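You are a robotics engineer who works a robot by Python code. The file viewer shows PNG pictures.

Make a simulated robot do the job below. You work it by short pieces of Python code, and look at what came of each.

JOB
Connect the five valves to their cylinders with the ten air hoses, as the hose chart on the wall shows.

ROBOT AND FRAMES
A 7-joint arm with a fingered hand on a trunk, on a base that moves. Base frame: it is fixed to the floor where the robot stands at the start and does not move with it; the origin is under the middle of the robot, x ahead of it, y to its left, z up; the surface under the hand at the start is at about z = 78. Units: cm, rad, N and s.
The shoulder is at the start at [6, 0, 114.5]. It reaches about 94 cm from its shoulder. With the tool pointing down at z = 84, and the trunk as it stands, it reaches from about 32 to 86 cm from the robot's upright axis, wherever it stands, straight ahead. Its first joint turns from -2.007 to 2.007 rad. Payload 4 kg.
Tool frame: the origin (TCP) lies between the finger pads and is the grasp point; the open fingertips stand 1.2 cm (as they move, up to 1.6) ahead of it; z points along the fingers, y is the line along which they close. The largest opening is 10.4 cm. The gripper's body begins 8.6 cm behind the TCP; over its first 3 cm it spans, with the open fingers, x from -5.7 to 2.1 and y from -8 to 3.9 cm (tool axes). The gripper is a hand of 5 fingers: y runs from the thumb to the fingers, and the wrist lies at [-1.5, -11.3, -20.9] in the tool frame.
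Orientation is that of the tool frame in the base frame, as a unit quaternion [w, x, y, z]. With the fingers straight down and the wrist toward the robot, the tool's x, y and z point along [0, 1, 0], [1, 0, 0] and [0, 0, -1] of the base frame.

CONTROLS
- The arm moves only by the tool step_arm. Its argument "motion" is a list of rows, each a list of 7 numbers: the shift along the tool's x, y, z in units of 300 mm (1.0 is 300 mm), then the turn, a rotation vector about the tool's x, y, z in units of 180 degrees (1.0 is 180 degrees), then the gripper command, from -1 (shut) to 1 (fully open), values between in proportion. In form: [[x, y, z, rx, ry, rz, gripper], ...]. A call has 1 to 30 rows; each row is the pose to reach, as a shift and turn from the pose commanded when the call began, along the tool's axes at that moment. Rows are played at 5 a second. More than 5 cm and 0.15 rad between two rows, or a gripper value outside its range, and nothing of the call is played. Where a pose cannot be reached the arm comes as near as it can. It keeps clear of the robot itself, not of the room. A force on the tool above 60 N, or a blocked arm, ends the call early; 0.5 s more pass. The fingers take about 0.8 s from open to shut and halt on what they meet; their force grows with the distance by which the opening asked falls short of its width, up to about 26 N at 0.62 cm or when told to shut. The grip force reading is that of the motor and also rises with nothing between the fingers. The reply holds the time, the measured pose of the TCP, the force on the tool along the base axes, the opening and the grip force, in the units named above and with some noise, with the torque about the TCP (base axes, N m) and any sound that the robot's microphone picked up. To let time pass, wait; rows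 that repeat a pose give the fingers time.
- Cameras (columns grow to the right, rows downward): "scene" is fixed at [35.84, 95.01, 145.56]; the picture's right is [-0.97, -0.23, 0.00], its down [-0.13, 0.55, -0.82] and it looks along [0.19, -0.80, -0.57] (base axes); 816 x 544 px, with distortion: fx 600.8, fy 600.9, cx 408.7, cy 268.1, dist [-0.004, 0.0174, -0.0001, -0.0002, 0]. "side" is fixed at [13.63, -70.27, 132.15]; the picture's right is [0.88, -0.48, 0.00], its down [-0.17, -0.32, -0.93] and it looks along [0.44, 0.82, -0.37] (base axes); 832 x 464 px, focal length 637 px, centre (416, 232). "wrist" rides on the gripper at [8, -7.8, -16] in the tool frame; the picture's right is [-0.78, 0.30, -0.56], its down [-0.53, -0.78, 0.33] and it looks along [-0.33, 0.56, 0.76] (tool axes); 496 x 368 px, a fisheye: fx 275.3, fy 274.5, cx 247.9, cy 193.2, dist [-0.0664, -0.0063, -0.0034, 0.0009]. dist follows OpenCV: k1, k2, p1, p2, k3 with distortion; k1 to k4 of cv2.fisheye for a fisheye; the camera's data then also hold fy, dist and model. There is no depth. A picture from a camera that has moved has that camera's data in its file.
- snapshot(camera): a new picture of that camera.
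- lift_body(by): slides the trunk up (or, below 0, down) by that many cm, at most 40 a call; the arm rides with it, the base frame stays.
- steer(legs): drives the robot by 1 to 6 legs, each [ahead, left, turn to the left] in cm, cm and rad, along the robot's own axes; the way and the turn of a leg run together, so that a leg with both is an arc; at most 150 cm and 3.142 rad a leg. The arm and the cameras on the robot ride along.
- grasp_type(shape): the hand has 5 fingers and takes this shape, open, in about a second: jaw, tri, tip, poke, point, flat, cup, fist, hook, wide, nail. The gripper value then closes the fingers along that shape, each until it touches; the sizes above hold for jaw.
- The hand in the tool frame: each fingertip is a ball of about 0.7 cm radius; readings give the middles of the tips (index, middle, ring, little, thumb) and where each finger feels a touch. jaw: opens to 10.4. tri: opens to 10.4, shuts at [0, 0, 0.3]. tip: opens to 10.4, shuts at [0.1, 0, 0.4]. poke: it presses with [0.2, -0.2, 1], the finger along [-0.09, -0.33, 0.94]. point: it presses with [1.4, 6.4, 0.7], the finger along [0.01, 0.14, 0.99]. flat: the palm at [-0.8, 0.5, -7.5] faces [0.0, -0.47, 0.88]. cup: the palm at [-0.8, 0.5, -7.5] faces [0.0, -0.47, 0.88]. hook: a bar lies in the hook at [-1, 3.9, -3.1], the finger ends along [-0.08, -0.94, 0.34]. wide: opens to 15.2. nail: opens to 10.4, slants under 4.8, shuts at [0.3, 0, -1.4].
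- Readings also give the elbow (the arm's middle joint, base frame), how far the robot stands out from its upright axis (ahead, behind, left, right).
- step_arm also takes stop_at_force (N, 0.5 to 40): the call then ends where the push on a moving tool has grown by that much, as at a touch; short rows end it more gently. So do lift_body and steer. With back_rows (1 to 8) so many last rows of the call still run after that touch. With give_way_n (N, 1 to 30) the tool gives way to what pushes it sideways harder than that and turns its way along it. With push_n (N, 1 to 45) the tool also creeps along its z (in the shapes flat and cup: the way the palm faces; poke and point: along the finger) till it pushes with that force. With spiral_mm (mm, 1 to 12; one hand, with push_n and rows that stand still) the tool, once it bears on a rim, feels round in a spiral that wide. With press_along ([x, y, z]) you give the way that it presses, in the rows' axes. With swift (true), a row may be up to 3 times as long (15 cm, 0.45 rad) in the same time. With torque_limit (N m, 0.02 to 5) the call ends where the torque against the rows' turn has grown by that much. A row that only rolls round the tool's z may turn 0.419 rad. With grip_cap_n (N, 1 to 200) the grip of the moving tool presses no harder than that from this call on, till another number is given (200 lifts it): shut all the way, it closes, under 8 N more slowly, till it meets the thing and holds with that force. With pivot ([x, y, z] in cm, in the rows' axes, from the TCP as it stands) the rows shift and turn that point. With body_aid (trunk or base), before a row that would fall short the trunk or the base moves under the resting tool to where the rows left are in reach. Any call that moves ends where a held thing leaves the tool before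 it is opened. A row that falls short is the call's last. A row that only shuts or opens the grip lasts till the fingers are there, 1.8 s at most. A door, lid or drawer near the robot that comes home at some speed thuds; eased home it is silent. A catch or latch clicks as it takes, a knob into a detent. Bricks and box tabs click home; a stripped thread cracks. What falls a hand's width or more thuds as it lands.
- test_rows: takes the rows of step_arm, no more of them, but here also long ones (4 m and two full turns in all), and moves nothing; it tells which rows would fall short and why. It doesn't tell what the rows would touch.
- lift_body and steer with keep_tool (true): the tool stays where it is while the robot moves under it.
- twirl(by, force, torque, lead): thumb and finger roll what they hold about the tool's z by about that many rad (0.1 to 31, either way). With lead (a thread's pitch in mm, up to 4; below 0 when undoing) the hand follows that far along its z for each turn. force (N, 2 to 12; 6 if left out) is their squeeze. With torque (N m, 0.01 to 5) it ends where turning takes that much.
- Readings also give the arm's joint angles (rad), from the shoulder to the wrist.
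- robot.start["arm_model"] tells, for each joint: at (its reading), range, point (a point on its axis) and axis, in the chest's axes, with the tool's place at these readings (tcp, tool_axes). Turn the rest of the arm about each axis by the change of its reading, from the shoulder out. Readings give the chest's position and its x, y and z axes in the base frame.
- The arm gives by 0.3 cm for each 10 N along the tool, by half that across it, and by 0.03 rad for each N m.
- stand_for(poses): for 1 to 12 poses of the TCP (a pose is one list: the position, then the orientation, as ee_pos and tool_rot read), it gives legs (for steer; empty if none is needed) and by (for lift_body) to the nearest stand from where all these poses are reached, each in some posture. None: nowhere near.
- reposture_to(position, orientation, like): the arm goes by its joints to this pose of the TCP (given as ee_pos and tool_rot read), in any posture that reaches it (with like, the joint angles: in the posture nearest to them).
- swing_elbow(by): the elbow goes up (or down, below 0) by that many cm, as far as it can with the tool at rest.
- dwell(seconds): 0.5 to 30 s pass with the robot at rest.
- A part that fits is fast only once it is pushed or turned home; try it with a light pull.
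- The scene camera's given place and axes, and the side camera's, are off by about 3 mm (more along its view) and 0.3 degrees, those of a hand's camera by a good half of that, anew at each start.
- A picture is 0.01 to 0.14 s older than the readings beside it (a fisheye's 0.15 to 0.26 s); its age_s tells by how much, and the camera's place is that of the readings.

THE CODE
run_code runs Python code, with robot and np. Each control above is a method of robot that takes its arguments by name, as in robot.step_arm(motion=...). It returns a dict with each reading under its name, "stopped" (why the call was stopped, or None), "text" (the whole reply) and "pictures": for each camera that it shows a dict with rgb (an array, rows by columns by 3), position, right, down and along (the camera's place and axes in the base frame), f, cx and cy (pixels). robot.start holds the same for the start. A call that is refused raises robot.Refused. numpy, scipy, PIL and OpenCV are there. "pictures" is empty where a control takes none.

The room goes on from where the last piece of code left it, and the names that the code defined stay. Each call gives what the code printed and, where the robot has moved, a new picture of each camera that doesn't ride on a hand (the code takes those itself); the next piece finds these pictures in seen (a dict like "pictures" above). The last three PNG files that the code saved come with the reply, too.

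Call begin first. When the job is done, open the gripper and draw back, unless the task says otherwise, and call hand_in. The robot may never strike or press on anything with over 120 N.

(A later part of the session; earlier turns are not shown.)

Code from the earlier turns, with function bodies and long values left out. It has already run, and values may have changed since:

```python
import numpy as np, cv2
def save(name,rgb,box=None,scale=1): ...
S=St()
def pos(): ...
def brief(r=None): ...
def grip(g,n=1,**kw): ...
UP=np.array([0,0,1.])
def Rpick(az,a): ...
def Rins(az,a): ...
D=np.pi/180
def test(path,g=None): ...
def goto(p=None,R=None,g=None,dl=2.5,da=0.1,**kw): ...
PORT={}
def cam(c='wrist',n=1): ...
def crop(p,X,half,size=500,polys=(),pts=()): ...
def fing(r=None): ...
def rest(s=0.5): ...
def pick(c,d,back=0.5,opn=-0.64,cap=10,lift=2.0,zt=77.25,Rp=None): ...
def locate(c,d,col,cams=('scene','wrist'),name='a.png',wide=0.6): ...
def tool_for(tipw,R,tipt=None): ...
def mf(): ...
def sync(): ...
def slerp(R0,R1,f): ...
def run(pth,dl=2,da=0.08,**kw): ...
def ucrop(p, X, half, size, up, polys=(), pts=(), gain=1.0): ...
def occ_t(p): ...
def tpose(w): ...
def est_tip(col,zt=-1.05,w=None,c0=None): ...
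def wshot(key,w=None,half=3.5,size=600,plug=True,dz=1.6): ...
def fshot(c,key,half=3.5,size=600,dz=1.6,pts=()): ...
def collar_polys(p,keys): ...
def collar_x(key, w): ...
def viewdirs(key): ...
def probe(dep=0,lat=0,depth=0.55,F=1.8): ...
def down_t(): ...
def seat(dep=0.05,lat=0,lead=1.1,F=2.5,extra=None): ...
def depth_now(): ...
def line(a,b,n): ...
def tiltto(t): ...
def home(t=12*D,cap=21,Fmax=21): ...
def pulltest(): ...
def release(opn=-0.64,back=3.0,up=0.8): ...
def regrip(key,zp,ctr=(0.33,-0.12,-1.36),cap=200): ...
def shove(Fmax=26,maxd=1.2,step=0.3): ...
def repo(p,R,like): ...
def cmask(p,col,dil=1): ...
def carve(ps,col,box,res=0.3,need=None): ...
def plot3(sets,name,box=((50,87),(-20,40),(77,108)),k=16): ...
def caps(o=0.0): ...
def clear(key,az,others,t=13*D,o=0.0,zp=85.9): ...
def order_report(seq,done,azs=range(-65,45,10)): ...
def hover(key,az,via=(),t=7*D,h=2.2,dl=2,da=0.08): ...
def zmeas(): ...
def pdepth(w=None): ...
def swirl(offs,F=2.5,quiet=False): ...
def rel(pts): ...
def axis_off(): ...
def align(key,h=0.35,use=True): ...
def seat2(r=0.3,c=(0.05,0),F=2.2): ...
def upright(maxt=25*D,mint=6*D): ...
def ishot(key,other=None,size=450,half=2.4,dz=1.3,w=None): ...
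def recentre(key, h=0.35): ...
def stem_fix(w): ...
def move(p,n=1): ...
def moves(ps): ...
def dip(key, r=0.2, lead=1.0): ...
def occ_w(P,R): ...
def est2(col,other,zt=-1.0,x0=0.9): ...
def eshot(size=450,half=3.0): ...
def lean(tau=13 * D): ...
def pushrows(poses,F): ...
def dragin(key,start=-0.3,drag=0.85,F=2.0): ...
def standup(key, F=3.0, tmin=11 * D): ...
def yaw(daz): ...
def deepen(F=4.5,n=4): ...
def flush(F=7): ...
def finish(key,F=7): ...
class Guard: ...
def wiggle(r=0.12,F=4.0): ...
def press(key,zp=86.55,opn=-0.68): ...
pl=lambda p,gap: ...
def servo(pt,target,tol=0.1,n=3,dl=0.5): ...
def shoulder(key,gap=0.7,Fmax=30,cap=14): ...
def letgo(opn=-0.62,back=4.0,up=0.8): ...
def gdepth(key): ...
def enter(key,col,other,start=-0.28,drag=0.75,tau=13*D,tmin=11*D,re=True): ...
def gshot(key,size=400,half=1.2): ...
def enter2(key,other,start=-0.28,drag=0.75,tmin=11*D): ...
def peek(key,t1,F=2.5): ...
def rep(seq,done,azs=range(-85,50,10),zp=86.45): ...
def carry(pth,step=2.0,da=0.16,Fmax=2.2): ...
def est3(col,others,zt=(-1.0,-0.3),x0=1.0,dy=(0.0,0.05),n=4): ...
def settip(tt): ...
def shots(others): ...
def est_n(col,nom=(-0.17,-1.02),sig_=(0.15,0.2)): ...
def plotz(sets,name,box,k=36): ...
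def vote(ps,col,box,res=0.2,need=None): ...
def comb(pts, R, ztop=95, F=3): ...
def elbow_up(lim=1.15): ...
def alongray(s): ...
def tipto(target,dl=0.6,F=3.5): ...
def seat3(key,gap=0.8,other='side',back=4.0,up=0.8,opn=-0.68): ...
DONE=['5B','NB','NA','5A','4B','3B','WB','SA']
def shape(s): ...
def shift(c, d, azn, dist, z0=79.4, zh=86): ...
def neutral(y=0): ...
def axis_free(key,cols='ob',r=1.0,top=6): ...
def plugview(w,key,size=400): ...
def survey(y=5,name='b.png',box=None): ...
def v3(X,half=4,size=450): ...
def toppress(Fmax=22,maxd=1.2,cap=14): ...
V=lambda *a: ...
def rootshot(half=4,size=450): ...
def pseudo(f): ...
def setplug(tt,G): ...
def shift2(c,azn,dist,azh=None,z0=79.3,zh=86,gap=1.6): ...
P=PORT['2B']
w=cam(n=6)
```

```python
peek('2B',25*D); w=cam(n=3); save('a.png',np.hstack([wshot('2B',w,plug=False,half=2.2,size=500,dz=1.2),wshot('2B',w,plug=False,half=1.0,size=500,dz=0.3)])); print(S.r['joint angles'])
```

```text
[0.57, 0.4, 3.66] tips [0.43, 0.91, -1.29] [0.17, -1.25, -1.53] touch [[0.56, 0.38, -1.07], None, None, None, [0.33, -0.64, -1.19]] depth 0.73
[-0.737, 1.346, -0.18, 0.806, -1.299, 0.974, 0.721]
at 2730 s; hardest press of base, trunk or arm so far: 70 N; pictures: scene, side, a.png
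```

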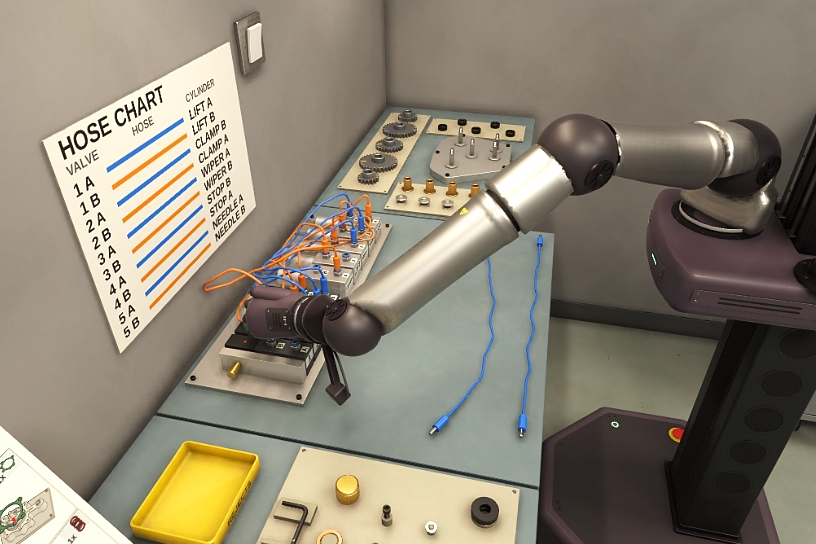

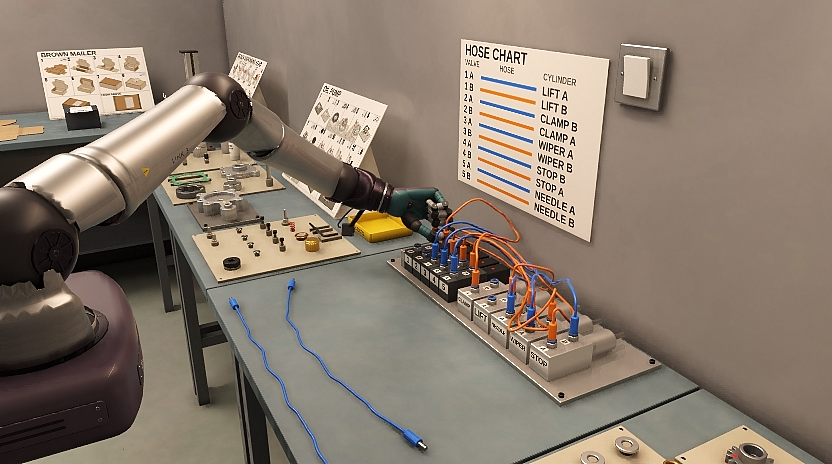

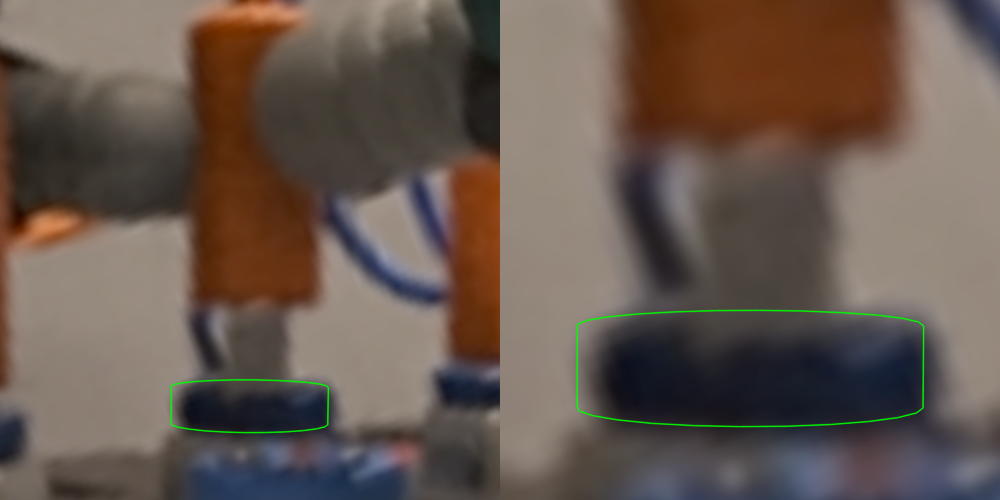

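```python
peek('2B',15*D); sn=seat3('2B',gap=0.75,other='side',back=1.8,up=1.3)
if sn:
    goto(S.p-3*S.z+[0,0,1.5],dl=0.7,stop_at_force=4); rest(); w=cam(n=3); save('b.png',np.hstack([plugview(w,k) for k in ('1B','2B','3B','3A')])); print(brief())
```

```text
[0.06, 1.5, 0.79] tips [0.43, 0.91, -1.29] [0.17, -1.25, -1.53] touch [[0.41, 0.37, -1.14], None, None, None, [0.22, -0.58, -1.24]] depth 0.61
left [-0.05  0.04 -0.12]
t2741.4 p[73.5, 26.42, 88.09] F[-0.3, 1.2, 0.5] M[0.01, -0.03, -0.01] w0.00 gf6.2  [-0.19, 0.24, 0.9] tips [0.37, 0.28, -1.31] [0.31, -1.12, -1.61] touch [[0.93, 0.01, -1.27], None, None, None, None]
 push 0.10 [0.68, 0.26, 4.25] [] w 0.0
 push 0.22 [1.18, 0.22, 6.56] [] w 0.0
 push 0.28 [0.82, -0.01, 10.71] [] w 0.0
 push 0.69 [0.57, 0.45, 8.9] ['heard: snap'] w 0.0
tips [0.51, 0.25, -1.41] [0.15, -0.91, -1.68] touch [[0.84, 0.06, -1.34], None, None, None, [0.81, -0.55, -1.36]]
SNAP
released t2751.3 p[72.76, 28.06, 89.2] F[-0.6, 0.1, 0.1] M[0.01, 0.0, 0.07] w1.82 gf0.1 
t2753.7 p[71.5, 30.9, 90.51] F[0.0, 0.0, 0.1] M[0.01, 0.04, 0.0] w1.82 gf0.1
at 2754 s; hardest press of base, trunk or arm so far: 70 N; pictures: scene, side, a.png, b.png
```

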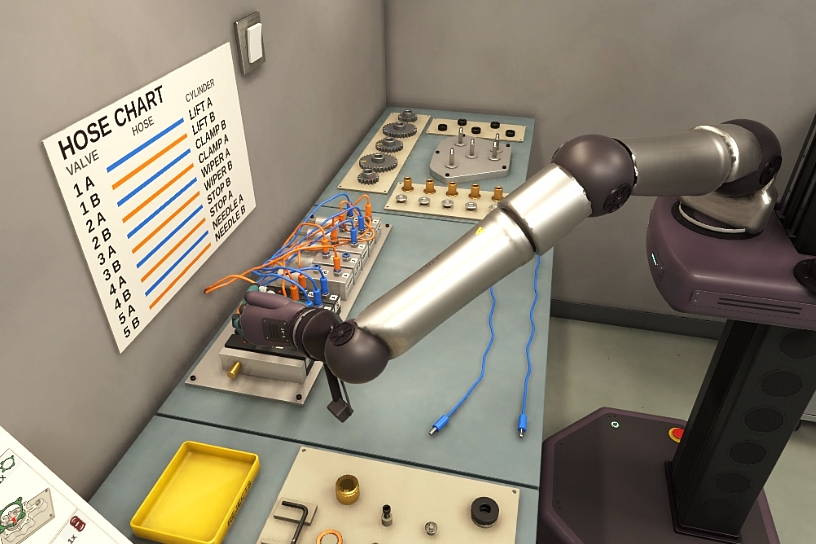

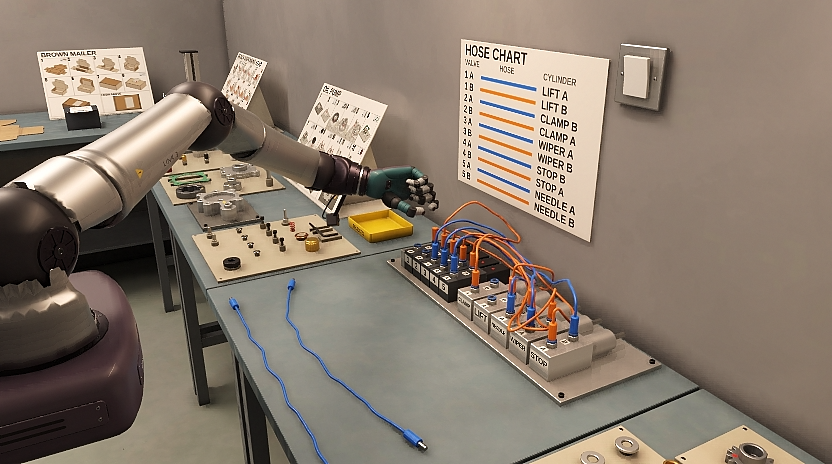

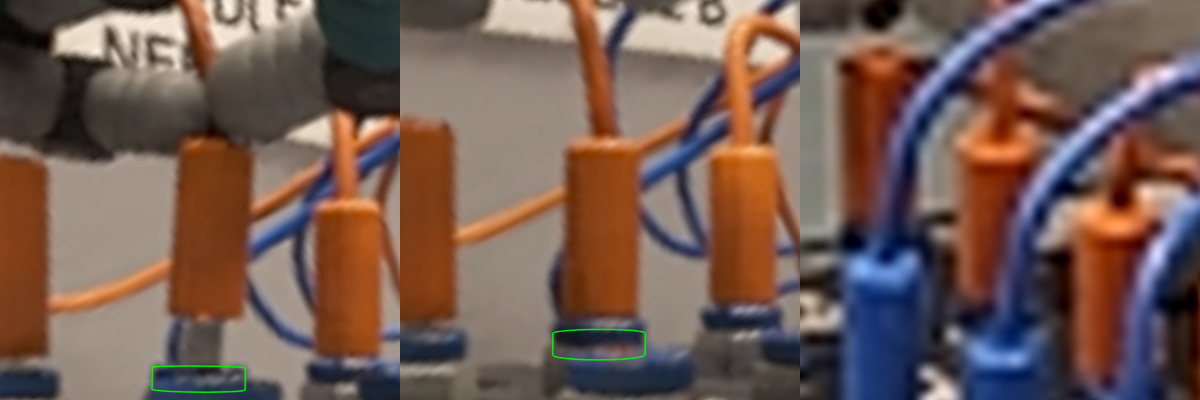

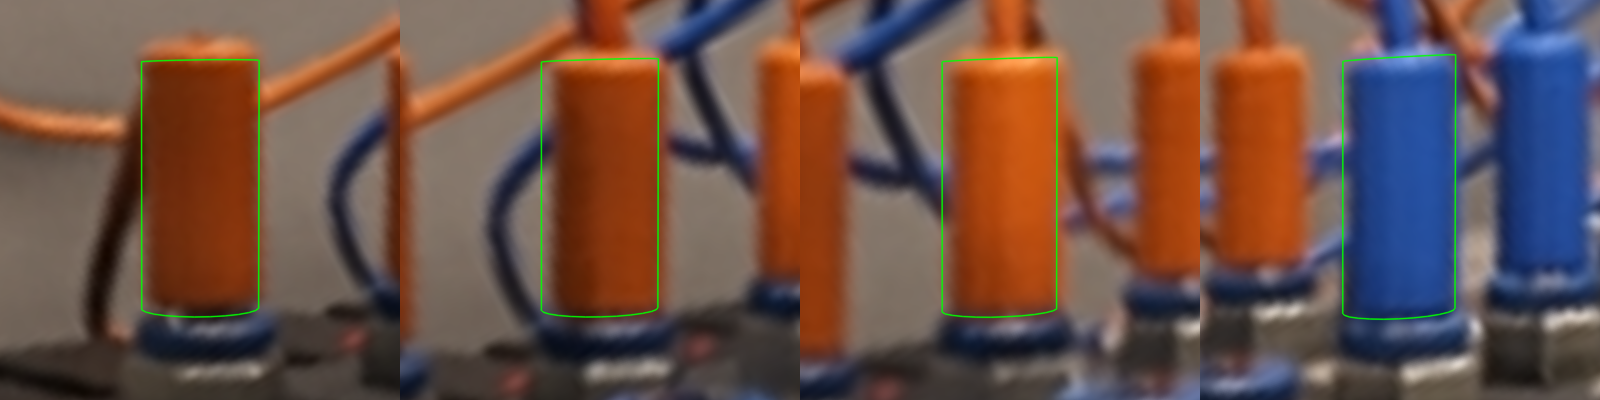

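```python
print([(a,round(clear('1B',a*D,[k for k in DONE if k!='1B'],zp=87.4),1)) for a in range(-75,-20,10)])
P=PORT['1B']; Rb=Rins(-55*D,15*D); hb=V(np.cos(-55*D),np.sin(-55*D),0); pp=P+[0,0,3.8]-Rb@V(0.33,-0.17,-1.55)
ok=run([(pp-2*hb+[0,0,1.5],Rb)]); elbow_up(1.3); sync(); goto(pp,dl=0.6,stop_at_force=3); rest()
sn=shoulder('1B',gap=0.2,Fmax=22); w=cam(n=4); a=ucrop(w,P+[0,0,0.2],1.1,400,UP)[0]; a2=wshot('1B',w,plug=False,half=3,size=400,dz=2.0)
move(S.p+[0,0,mf()[2]*0.065+0.3],3); rest(); w=cam(n=4); save('a.png',np.hstack([a2,a,ucrop(w,P+[0,0,0.2],1.1,400,UP)[0]])); print(mf())
```

```text
[(-75, np.float64(2.2)), (-65, np.float64(2.0)), (-55, np.float64(1.7)), (-45, np.float64(1.3)), (-35, np.float64(0.8)), (-25, np.float64(0.4))]
elbow [29.66, 24.03, 117.49] [-0.794, 1.285, -0.133, 0.944, -1.63, 0.958, 0.815]
left [0.04 0.04 0.06]
t2762.5 p[73.82, 29.85, 87.48] F[0.1, 0.0, 1.8] M[0.01, -0.03, -0.02] w0.00 gf12.9  [0.45, 0.13, 1.08] tips [0.43, 0.46, -1.31] [0.2, -0.34, -1.47] touch None
 push -0.04 [1.52, 0.11, 2.91] [] w 0.0
 push 0.11 [1.73, 0.22, 6.61] [] w 0.0
 push 0.29 [1.37, 0.61, 8.88] [] w 0.0
 push 0.42 [1.33, 0.68, 10.95] [] w 0.0
 push 0.38 [2.07, 0.62, 14.4] [] w 0.0
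 push 0.42 [3.28, 0.98, 17.01] [] w 0.0
 push 0.65 [3.03, -0.55, 19.92] [] w 0.0
 push 0.71 [5.61, 1.34, 21.21] [] w 0.0
 push 0.73 [5.74, 1.48, 23.09] [] w 0.0
tips [0.54, 0.5, -1.43] [-0.27, -0.29, -1.6] touch [[0.39, 0.02, -1.27], None, None, None, [0.23, -0.07, -1.35]]
[3.6, 1.24, 0.73]
at 2775 s; hardest press of base, trunk or arm so far: 70 N; pictures: scene, side, a.png
```

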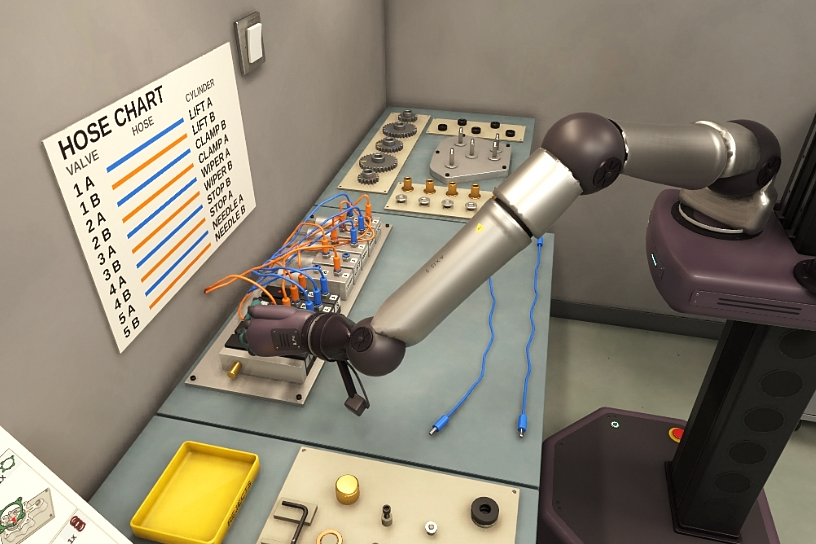

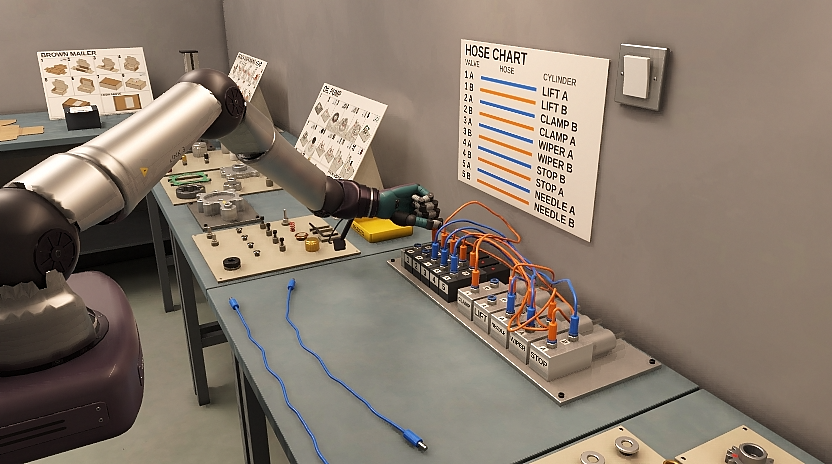

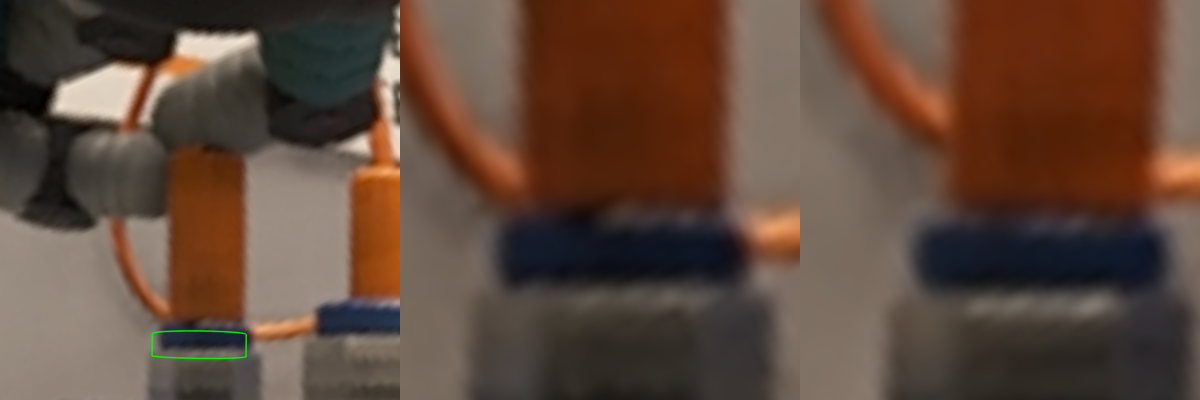

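```python
def tug(key,Fp=4.5,zg=1.75,cap=14):
    # fingers open beside the sleeve already; pinch it, pull lightly, push back, let go
    P=PORT[key]; servo((0.33,-0.15,-1.2),P+[0,0,zg],dl=0.4); grip(-1,3,grip_cap_n=cap); rest(); f0=np.array(mf()); print(brief(),f0,fing())
    w=cam(n=3); a=ucrop(w,P+[0,0,0.4],1.3,350,UP)[0]; z0=pos()[2]
    for i in range(7):
        move(S.p+[0,0,0.13]); rest()
        if mf()[2]<-Fp: break
    fp=mf(); dz=pos()[2]-z0; w=cam(n=3); b=ucrop(w,P+[0,0,0.4],1.3,350,UP)[0]
    for i in range(12):
        move(S.p+[0,0,-0.15]); rest()
        if mf()[2]>7: break
    w=cam(n=3); print(key,'pull',fp,'rose %.2f'%dz,'| push',mf()); return np.hstack([a,b,ucrop(w,P+[0,0,0.4],1.3,350,UP)[0]])
grip(-0.66,3); rest(); sync(); move(S.p+[0,0,0.3]); rest()
save('a.png',tug('1B'))
```

```text
t2784.8 p[73.57, 30.2, 85.87] F[0.8, -0.3, 0.9] M[0.02, 0.0, 0.01] w0.53 gf13.7  [0.17 0.15 1.41] tips [0.44, 0.78, -1.35] [0.28, -1.35, -1.69] touch [[0.38, 0.4, -1.36], None, None, None, [0.2, -0.73, -1.35]]
1B pull [-0.65, 1.14, -7.32] rose 0.13 | push [2.14, 2.35, 7.45]
at 2794 s; hardest press of base, trunk or arm so far: 70 N; pictures: scene, side, a.png
```

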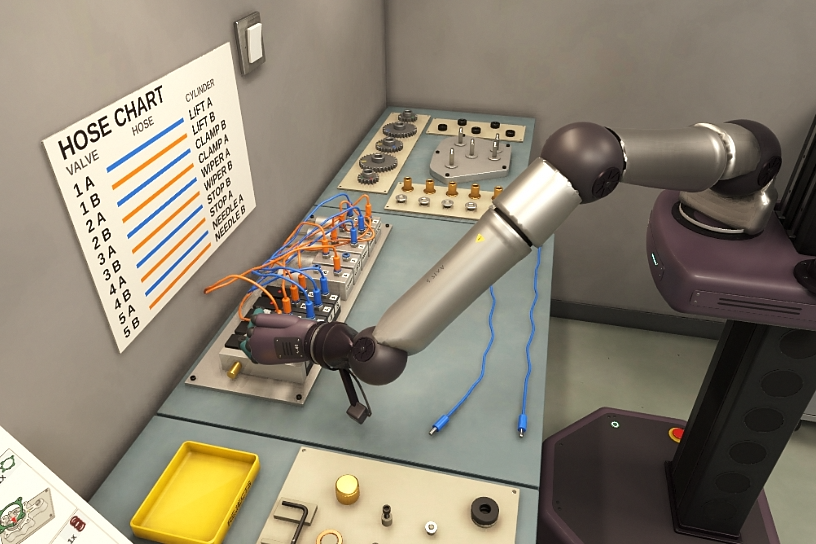

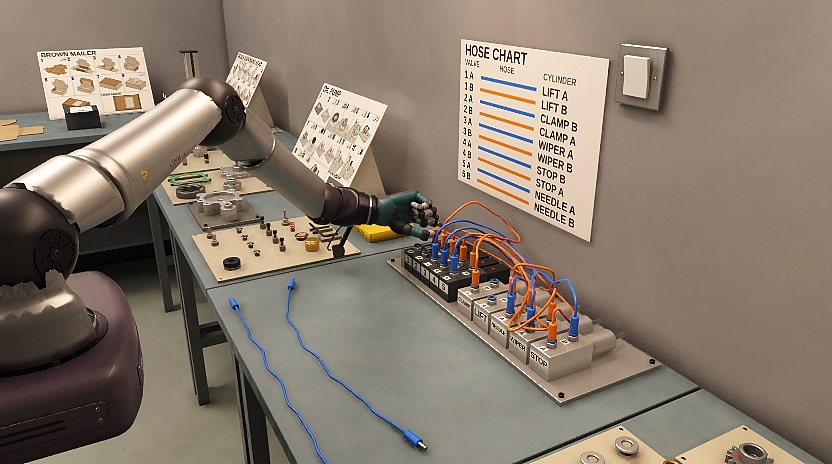

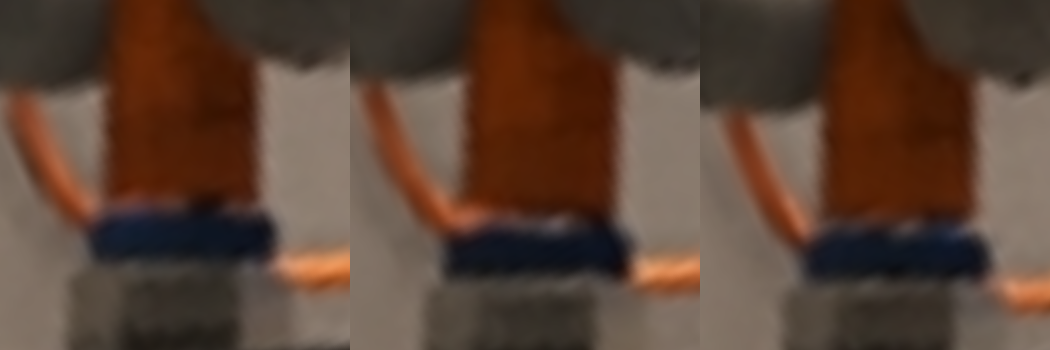

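```python
z=letgo(opn=-0.62,back=4.0,up=1.0); goto(S.p-3*z+[0,0,6],dl=1.2); elbow_up(1.1)
run([(V(60,28,102),Rins(-40*D,30*D))]); 
try:
    w1=survey(9)
except Exception as e: print(e)
print(S.r['joint angles'])
```

```text
released t2799.0 p[71.26, 33.44, 86.89] F[0.1, -0.4, -0.3] M[0.0, 0.0, 0.0] w1.98 gf0.0 
elbow [27.73, 24.94, 119.34] [-0.85, 1.229, -0.077, 0.925, -1.583, 1.042, 0.717]
[-1.084, 1.361, -1.791, 1.922, -0.827, -1.489, 0.67]
at 2811 s; hardest press of base, trunk or arm so far: 70 N; pictures: scene, side, b.png
```

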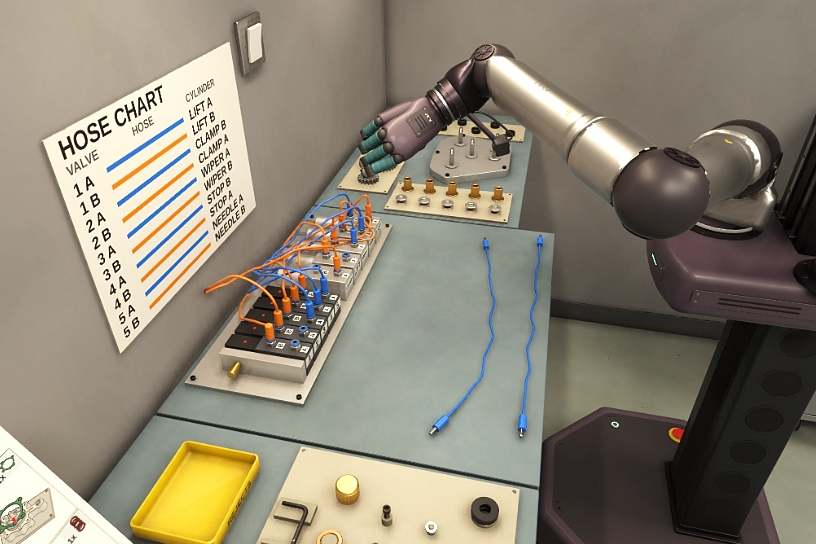

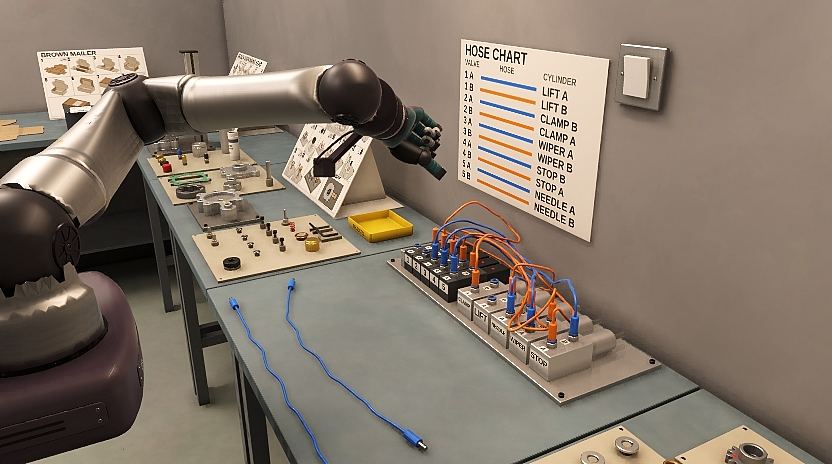

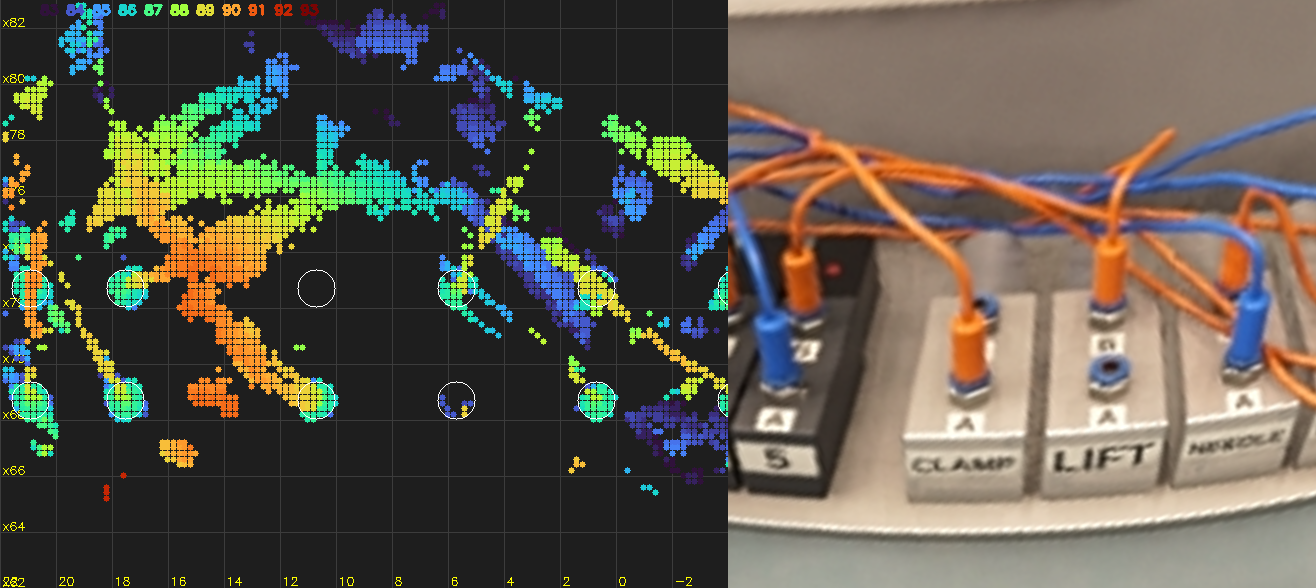

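```python
elbow_up(); neutral(-6); shape('nail'); R3=Rpick(-78*D,0); c=V(44.4,-12.9,78.5)
ok=run([(V(50,-10,99),Rpick(50*D,0)),(V(47,-12,95),Rpick(-10*D,0)),(V(45,-13,91),Rpick(-55*D,0)),(np.r_[c[:2],85],R3)]); elbow_up()
c,d=locate(c,V(0.2,-1,0),'b',cams=('scene','wrist'),wide=0.8)
Rt=Rins(-15*D,16*D); pt=tool_for(PORT['CB']+[0,0,2.5],Rt)
post=[(V(46,-11,88),R3),(V(51,-5,95),slerp(R3,Rt,0.4)),(V(59,2,98),slerp(R3,Rt,0.8)),(V(66,7,99),Rt),(V(73.5,10.5,98),Rt)]
print(test(post+[(pt,Rt),(pt-[0,0,3.5],Rins(-15*D,10*D))])['text'][:200])
print([(a,round(clear('CB',a*D,DONE,zp=86.45),2)) for a in range(-30,5,5)])
```

```text
elbow [16.06, 7.39, 140.16] [-0.621, 0.37, -0.625, 1.92, -1.307, -0.545, 0.103]
reposture t2820.5 p[52.95, -5.98, 106.92] F[-0.9, -0.3, -0.1] M[0.01, 0.01, 0.03] w1.98 gf0.0  [0.298, 0.127, 0.096, 1.862, 0.22, 0.532, -0.365] [10.27, -1.23, 142.34]
elbow [32.38, 2.79, 130.32] [-0.094, 0.862, -0.401, 1.559, 0.024, 1.349, 2.656]
plug [ 44.11 -12.6   78.53] [ 0.19 -0.98 -0.01] az -79 q 0.12
every row is in reach
fingertips at the last pose, as now bent (base frame): [[73.9, 12.2, 86.3], [70.5, 11.2, 88.0], [69.9, 10.9, 89.8], [69.5, 11.0, 91.0], [73.0, 9.2, 86.3]]
[(-30, np.float64(0.22)), (-25, np.float64(0.4)), (-20, np.float64(0.65)), (-15, np.float64(0.91)), (-10, np.float64(0.77)), (-5, np.float64(0.64)), (0, np.float64(0.48))]
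at 2830 s; hardest press of base, trunk or arm so far: 70 N; pictures: scene, side, a.png
```

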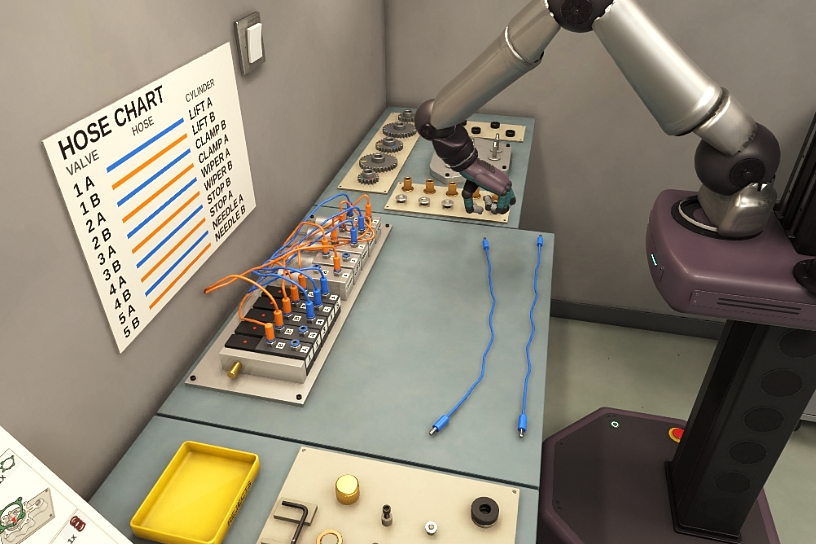

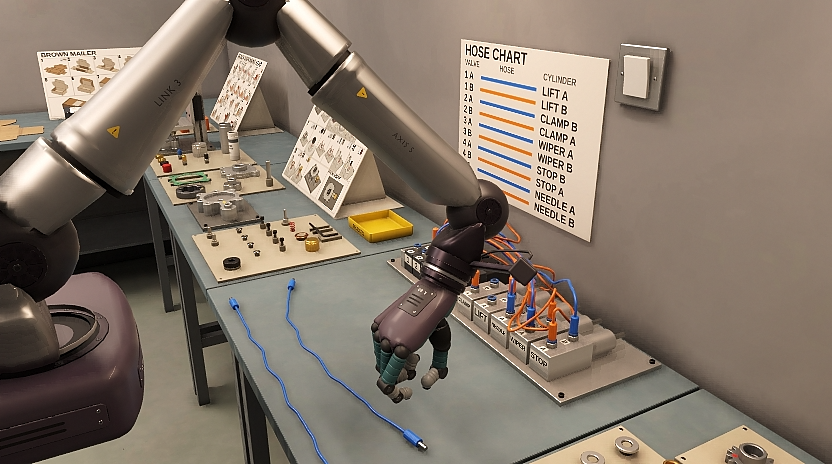

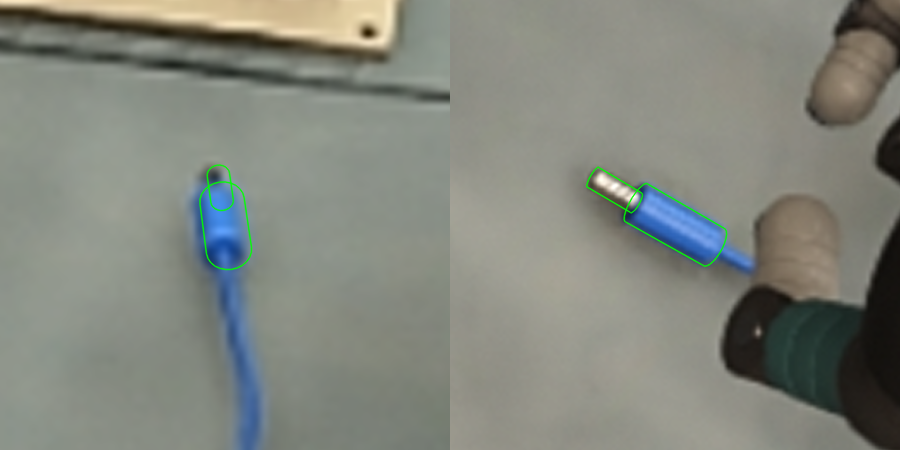

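```python
ok=pick(c,d,back=0.68,opn=-0.66); print(ok,S.r['joint angles'])
if ok and S.r['gripper_force']>8:
    ok=run(post,dl=1.5); rest(); elbow_up(); print(ok,brief(),mf(),fing(),S.r['joint angles'])
    est_n('b'); save('a.png',shots(['scene','side']))
    save('b.png',np.hstack([crop(cam('scene',2),[62,16,86],22,550),wshot('CB',S.w,half=8,size=550,dz=3)]))
```

```text
!! follow ended: ep 0.49 er 0.005 t2835.2 p[44.05, -11.68, 77.35] F[-0.2, 0.4, 0.0] M[0.0, 0.03, 0.01] w1.78 gf0.0 STOP stopped in row 8: the force on the tool changed by as much as was asked; the commanded pose now lies on the row's line, as far along as the tool got
down t2835.2 p[44.05, -11.68, 77.35] F[-0.2, 0.4, 0.0] M[0.0, 0.03, 0.01] w1.78 gf0.0 STOP stopped in row 8: the force on the tool changed by as much as was asked; the commanded pose now lies on the row's line, as far along as the tool got tips [0.29, 1.54, -1.47] [0.28, -1.57, -1.49] touch [[0.72, 1.21, -0.66], None, None, None, None]
shut t2836.7 p[43.95, -11.66, 77.34] F[-0.2, 0.5, 2.6] M[-0.01, 0.01, -0.01] w0.71 gf4.7  tips [0.4, 0.95, -1.37] [0.28, -1.24, -1.42] touch [[0.46, 0.69, -1.12], None, None, None, [0.28, -0.71, -1.44]]
up t2838.9 p[43.89, -11.62, 79.24] F[0.6, 0.0, 0.4] M[0.02, 0.0, -0.01] w0.63 gf9.9  tips [0.42, 0.99, -1.42] [0.32, -1.19, -1.53] touch [[0.28, 0.47, -1.23], None, None, None, [0.3, -0.67, -1.44]]
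True [-0.096, 0.976, -0.367, 1.562, 0.063, 1.244, 2.695]
elbow [29.69, 2.36, 132.75] [-0.101, 0.759, 0.003, 1.724, 2.697, 0.731, 2.012]
True t2848.9 p[73.48, 10.56, 97.86] F[0.7, -0.7, -0.7] M[-0.02, 0.0, -0.05] w0.68 gf10.2  [-0.22, -0.59, -0.24] tips [0.42, 0.99, -1.42] [0.29, -1.15, -1.47] touch [[0.31, 0.54, -1.13], None, None, None, [0.36, -0.61, -1.43]] [-0.101, 0.759, 0.003, 1.724, 2.697, 0.731, 2.012]
tip_t [ 3.52 -0.13 -1.01] d_t [ 1.   -0.    0.01] q 0.17
stem fix 0.04 (score 144) tip_t [ 3.52 -0.17 -0.99]
est_n tip [ 3.52 -0.18 -1.01] miss 0.02
at 2849 s; hardest press of base, trunk or arm so far: 70 N; pictures: scene, side, a.png, b.png
```

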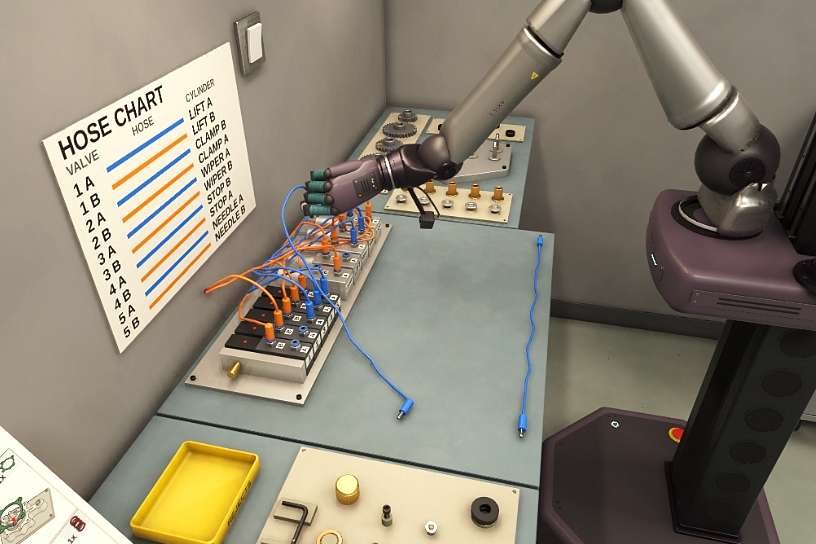

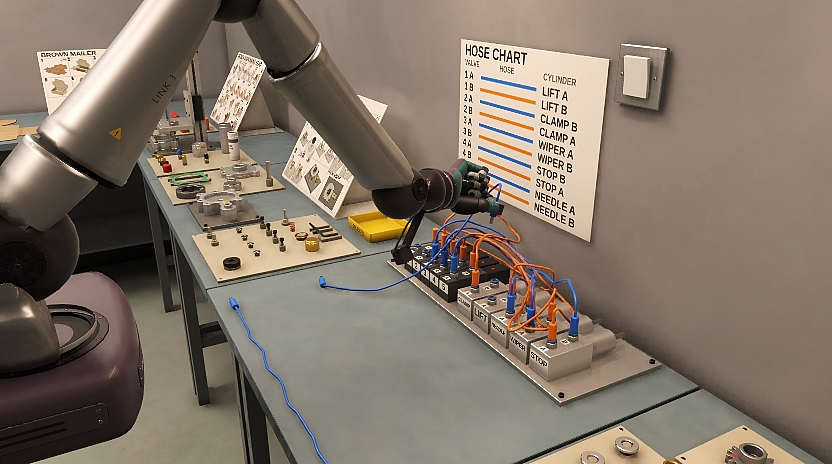

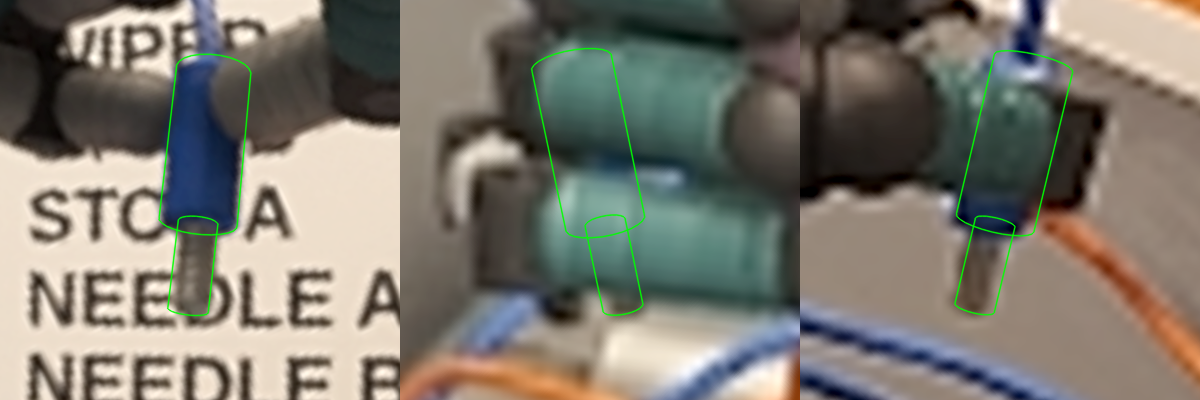

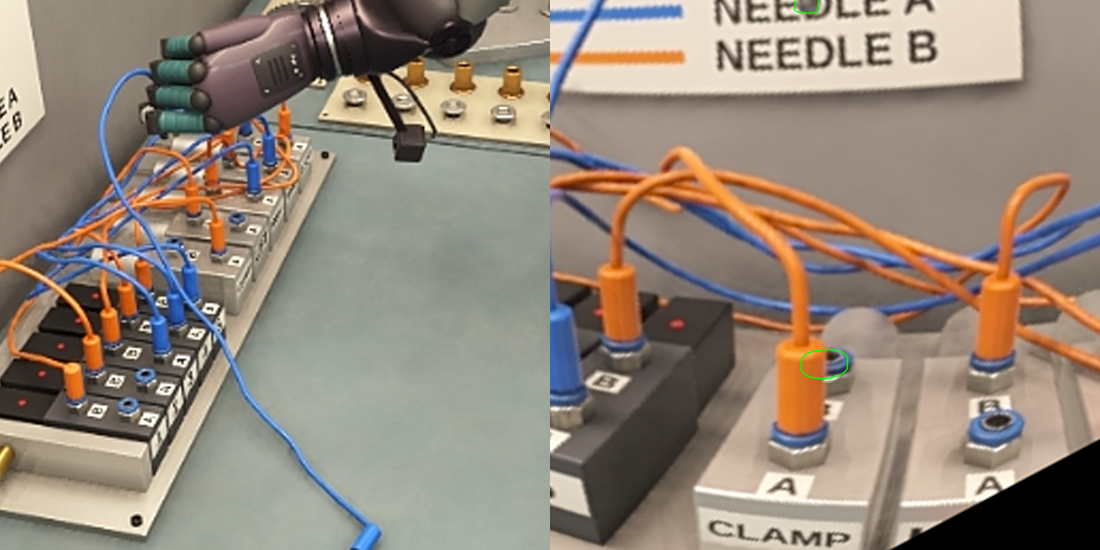

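```python
P=PORT['CB']; lean(13*D); tipto(P+[0,0,6],dl=1.0); tipto(P+[-0.2,0,1.4],dl=0.5); elbow_up(1.3)
est_n('b'); save('a.png',shots(['scene','side'])); save('b.png',np.hstack([crop(cam('scene',2),[72,12,86],10,500),crop(cam('side',2),[72,11,86],8,500),wshot('CB',S.w,half=6,size=500,dz=2)])); print(S.r['joint angles'],fing())
```

```text
t 14.9 lean [-0.22  0.06 -0.97] camera low at home 80.0
tip at [72.72 10.85 90.  ] [0.21, -0.22, -0.13] 0.68
tip at [72.51 10.67 85.57] [0.69, -0.03, -0.05] 0.68
elbow [35.22, 3.02, 126.29] [-0.101, 1.005, -0.007, 1.634, 2.754, 0.895, 1.93]
tip_t [ 3.49 -0.13 -1.02] d_t [1.   0.   0.03] q 0.21
stem fix 0.07 (score 88) tip_t [ 3.49 -0.21 -0.98]
est_n tip [ 3.49 -0.21 -0.98] miss 0.06
[-0.101, 1.005, -0.007, 1.634, 2.754, 0.895, 1.93] tips [0.42, 0.99, -1.42] [0.29, -1.15, -1.47] touch [[0.3, 0.48, -1.22], None, None, None, [0.38, -0.48, -1.41]]
at 2859 s; hardest press of base, trunk or arm so far: 70 N; pictures: scene, side, a.png, b.png
```

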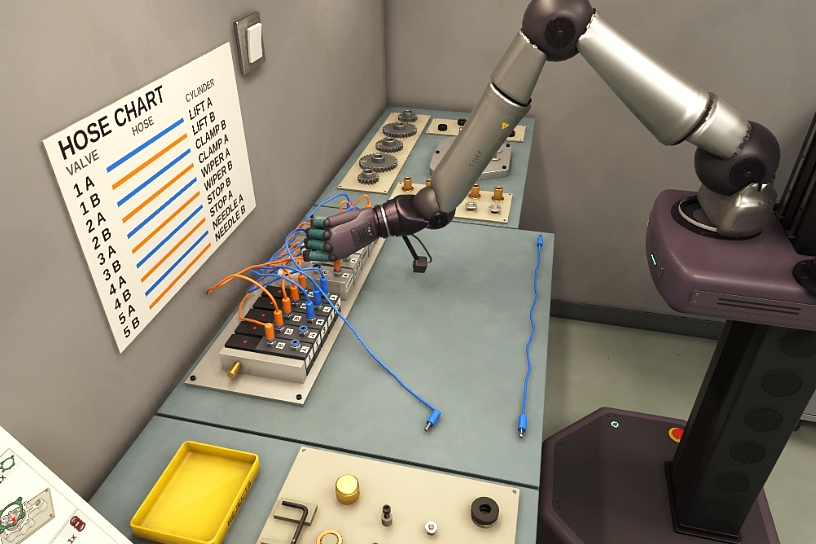

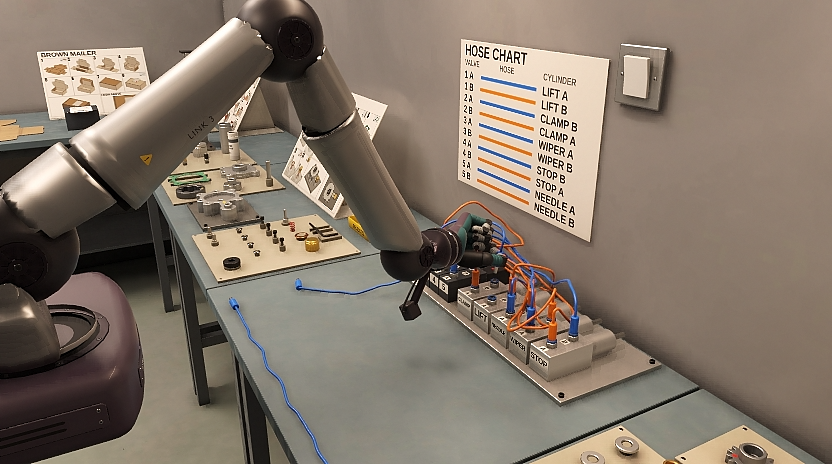

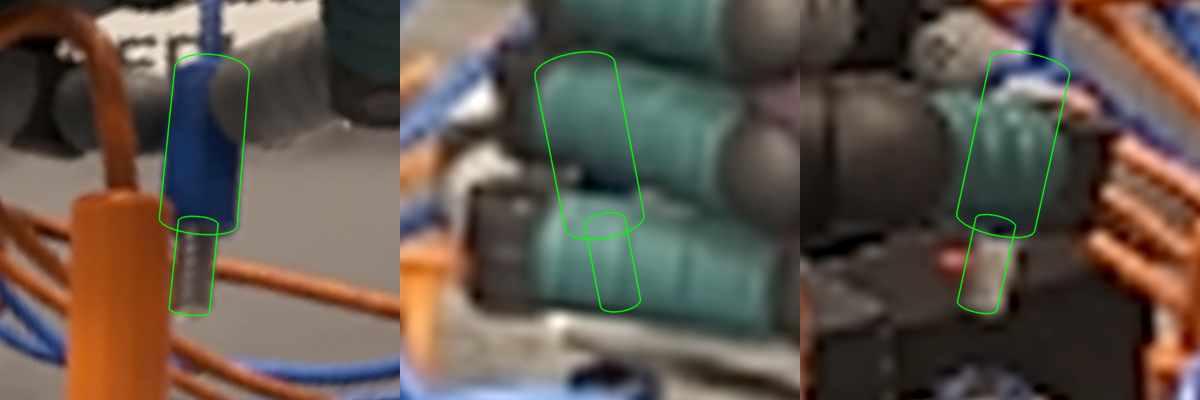

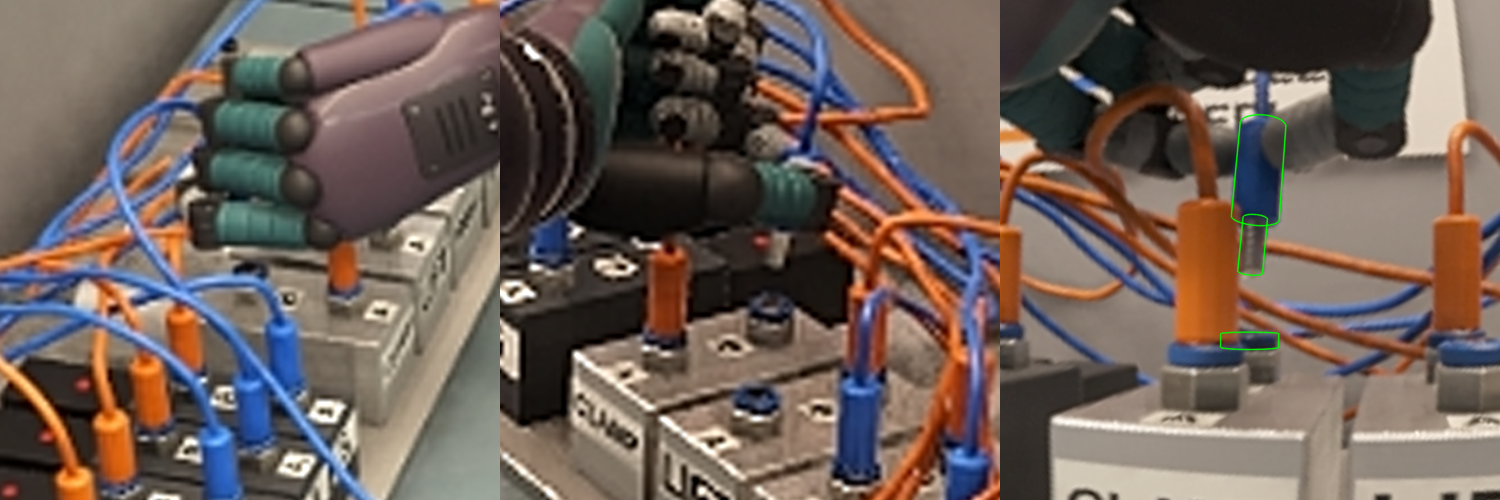

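```python
dp=enter2('CB','side',start=-0.28,drag=0.68,tmin=12*D); print(brief())
```

```text
dragged: depth -0.02 [-0.7, 0.56, 1.22]
stood up by [-0.99  0.45] depth 0.21 [0.54, 0.42, 3.37]
off axis [0.17 0.09]
wiggled [0.18, 0.52, 3.63] z 86.95
depth 0.31 tips [0.42, 0.99, -1.42] [0.21, -1.12, -1.48] touch [[0.21, 0.51, -1.28], None, None, None, [0.19, -0.57, -1.42]] [-0.103, 1.061, 0.005, 1.635, 2.801, 0.983, 1.85]
t2875.9 p[73.97, 10.55, 86.95] F[1.0, 0.0, 3.4] M[0.03, 0.14, -0.06] w0.66 gf10.2
at 2876 s; hardest press of base, trunk or arm so far: 70 N; pictures: scene, side, a.png
```

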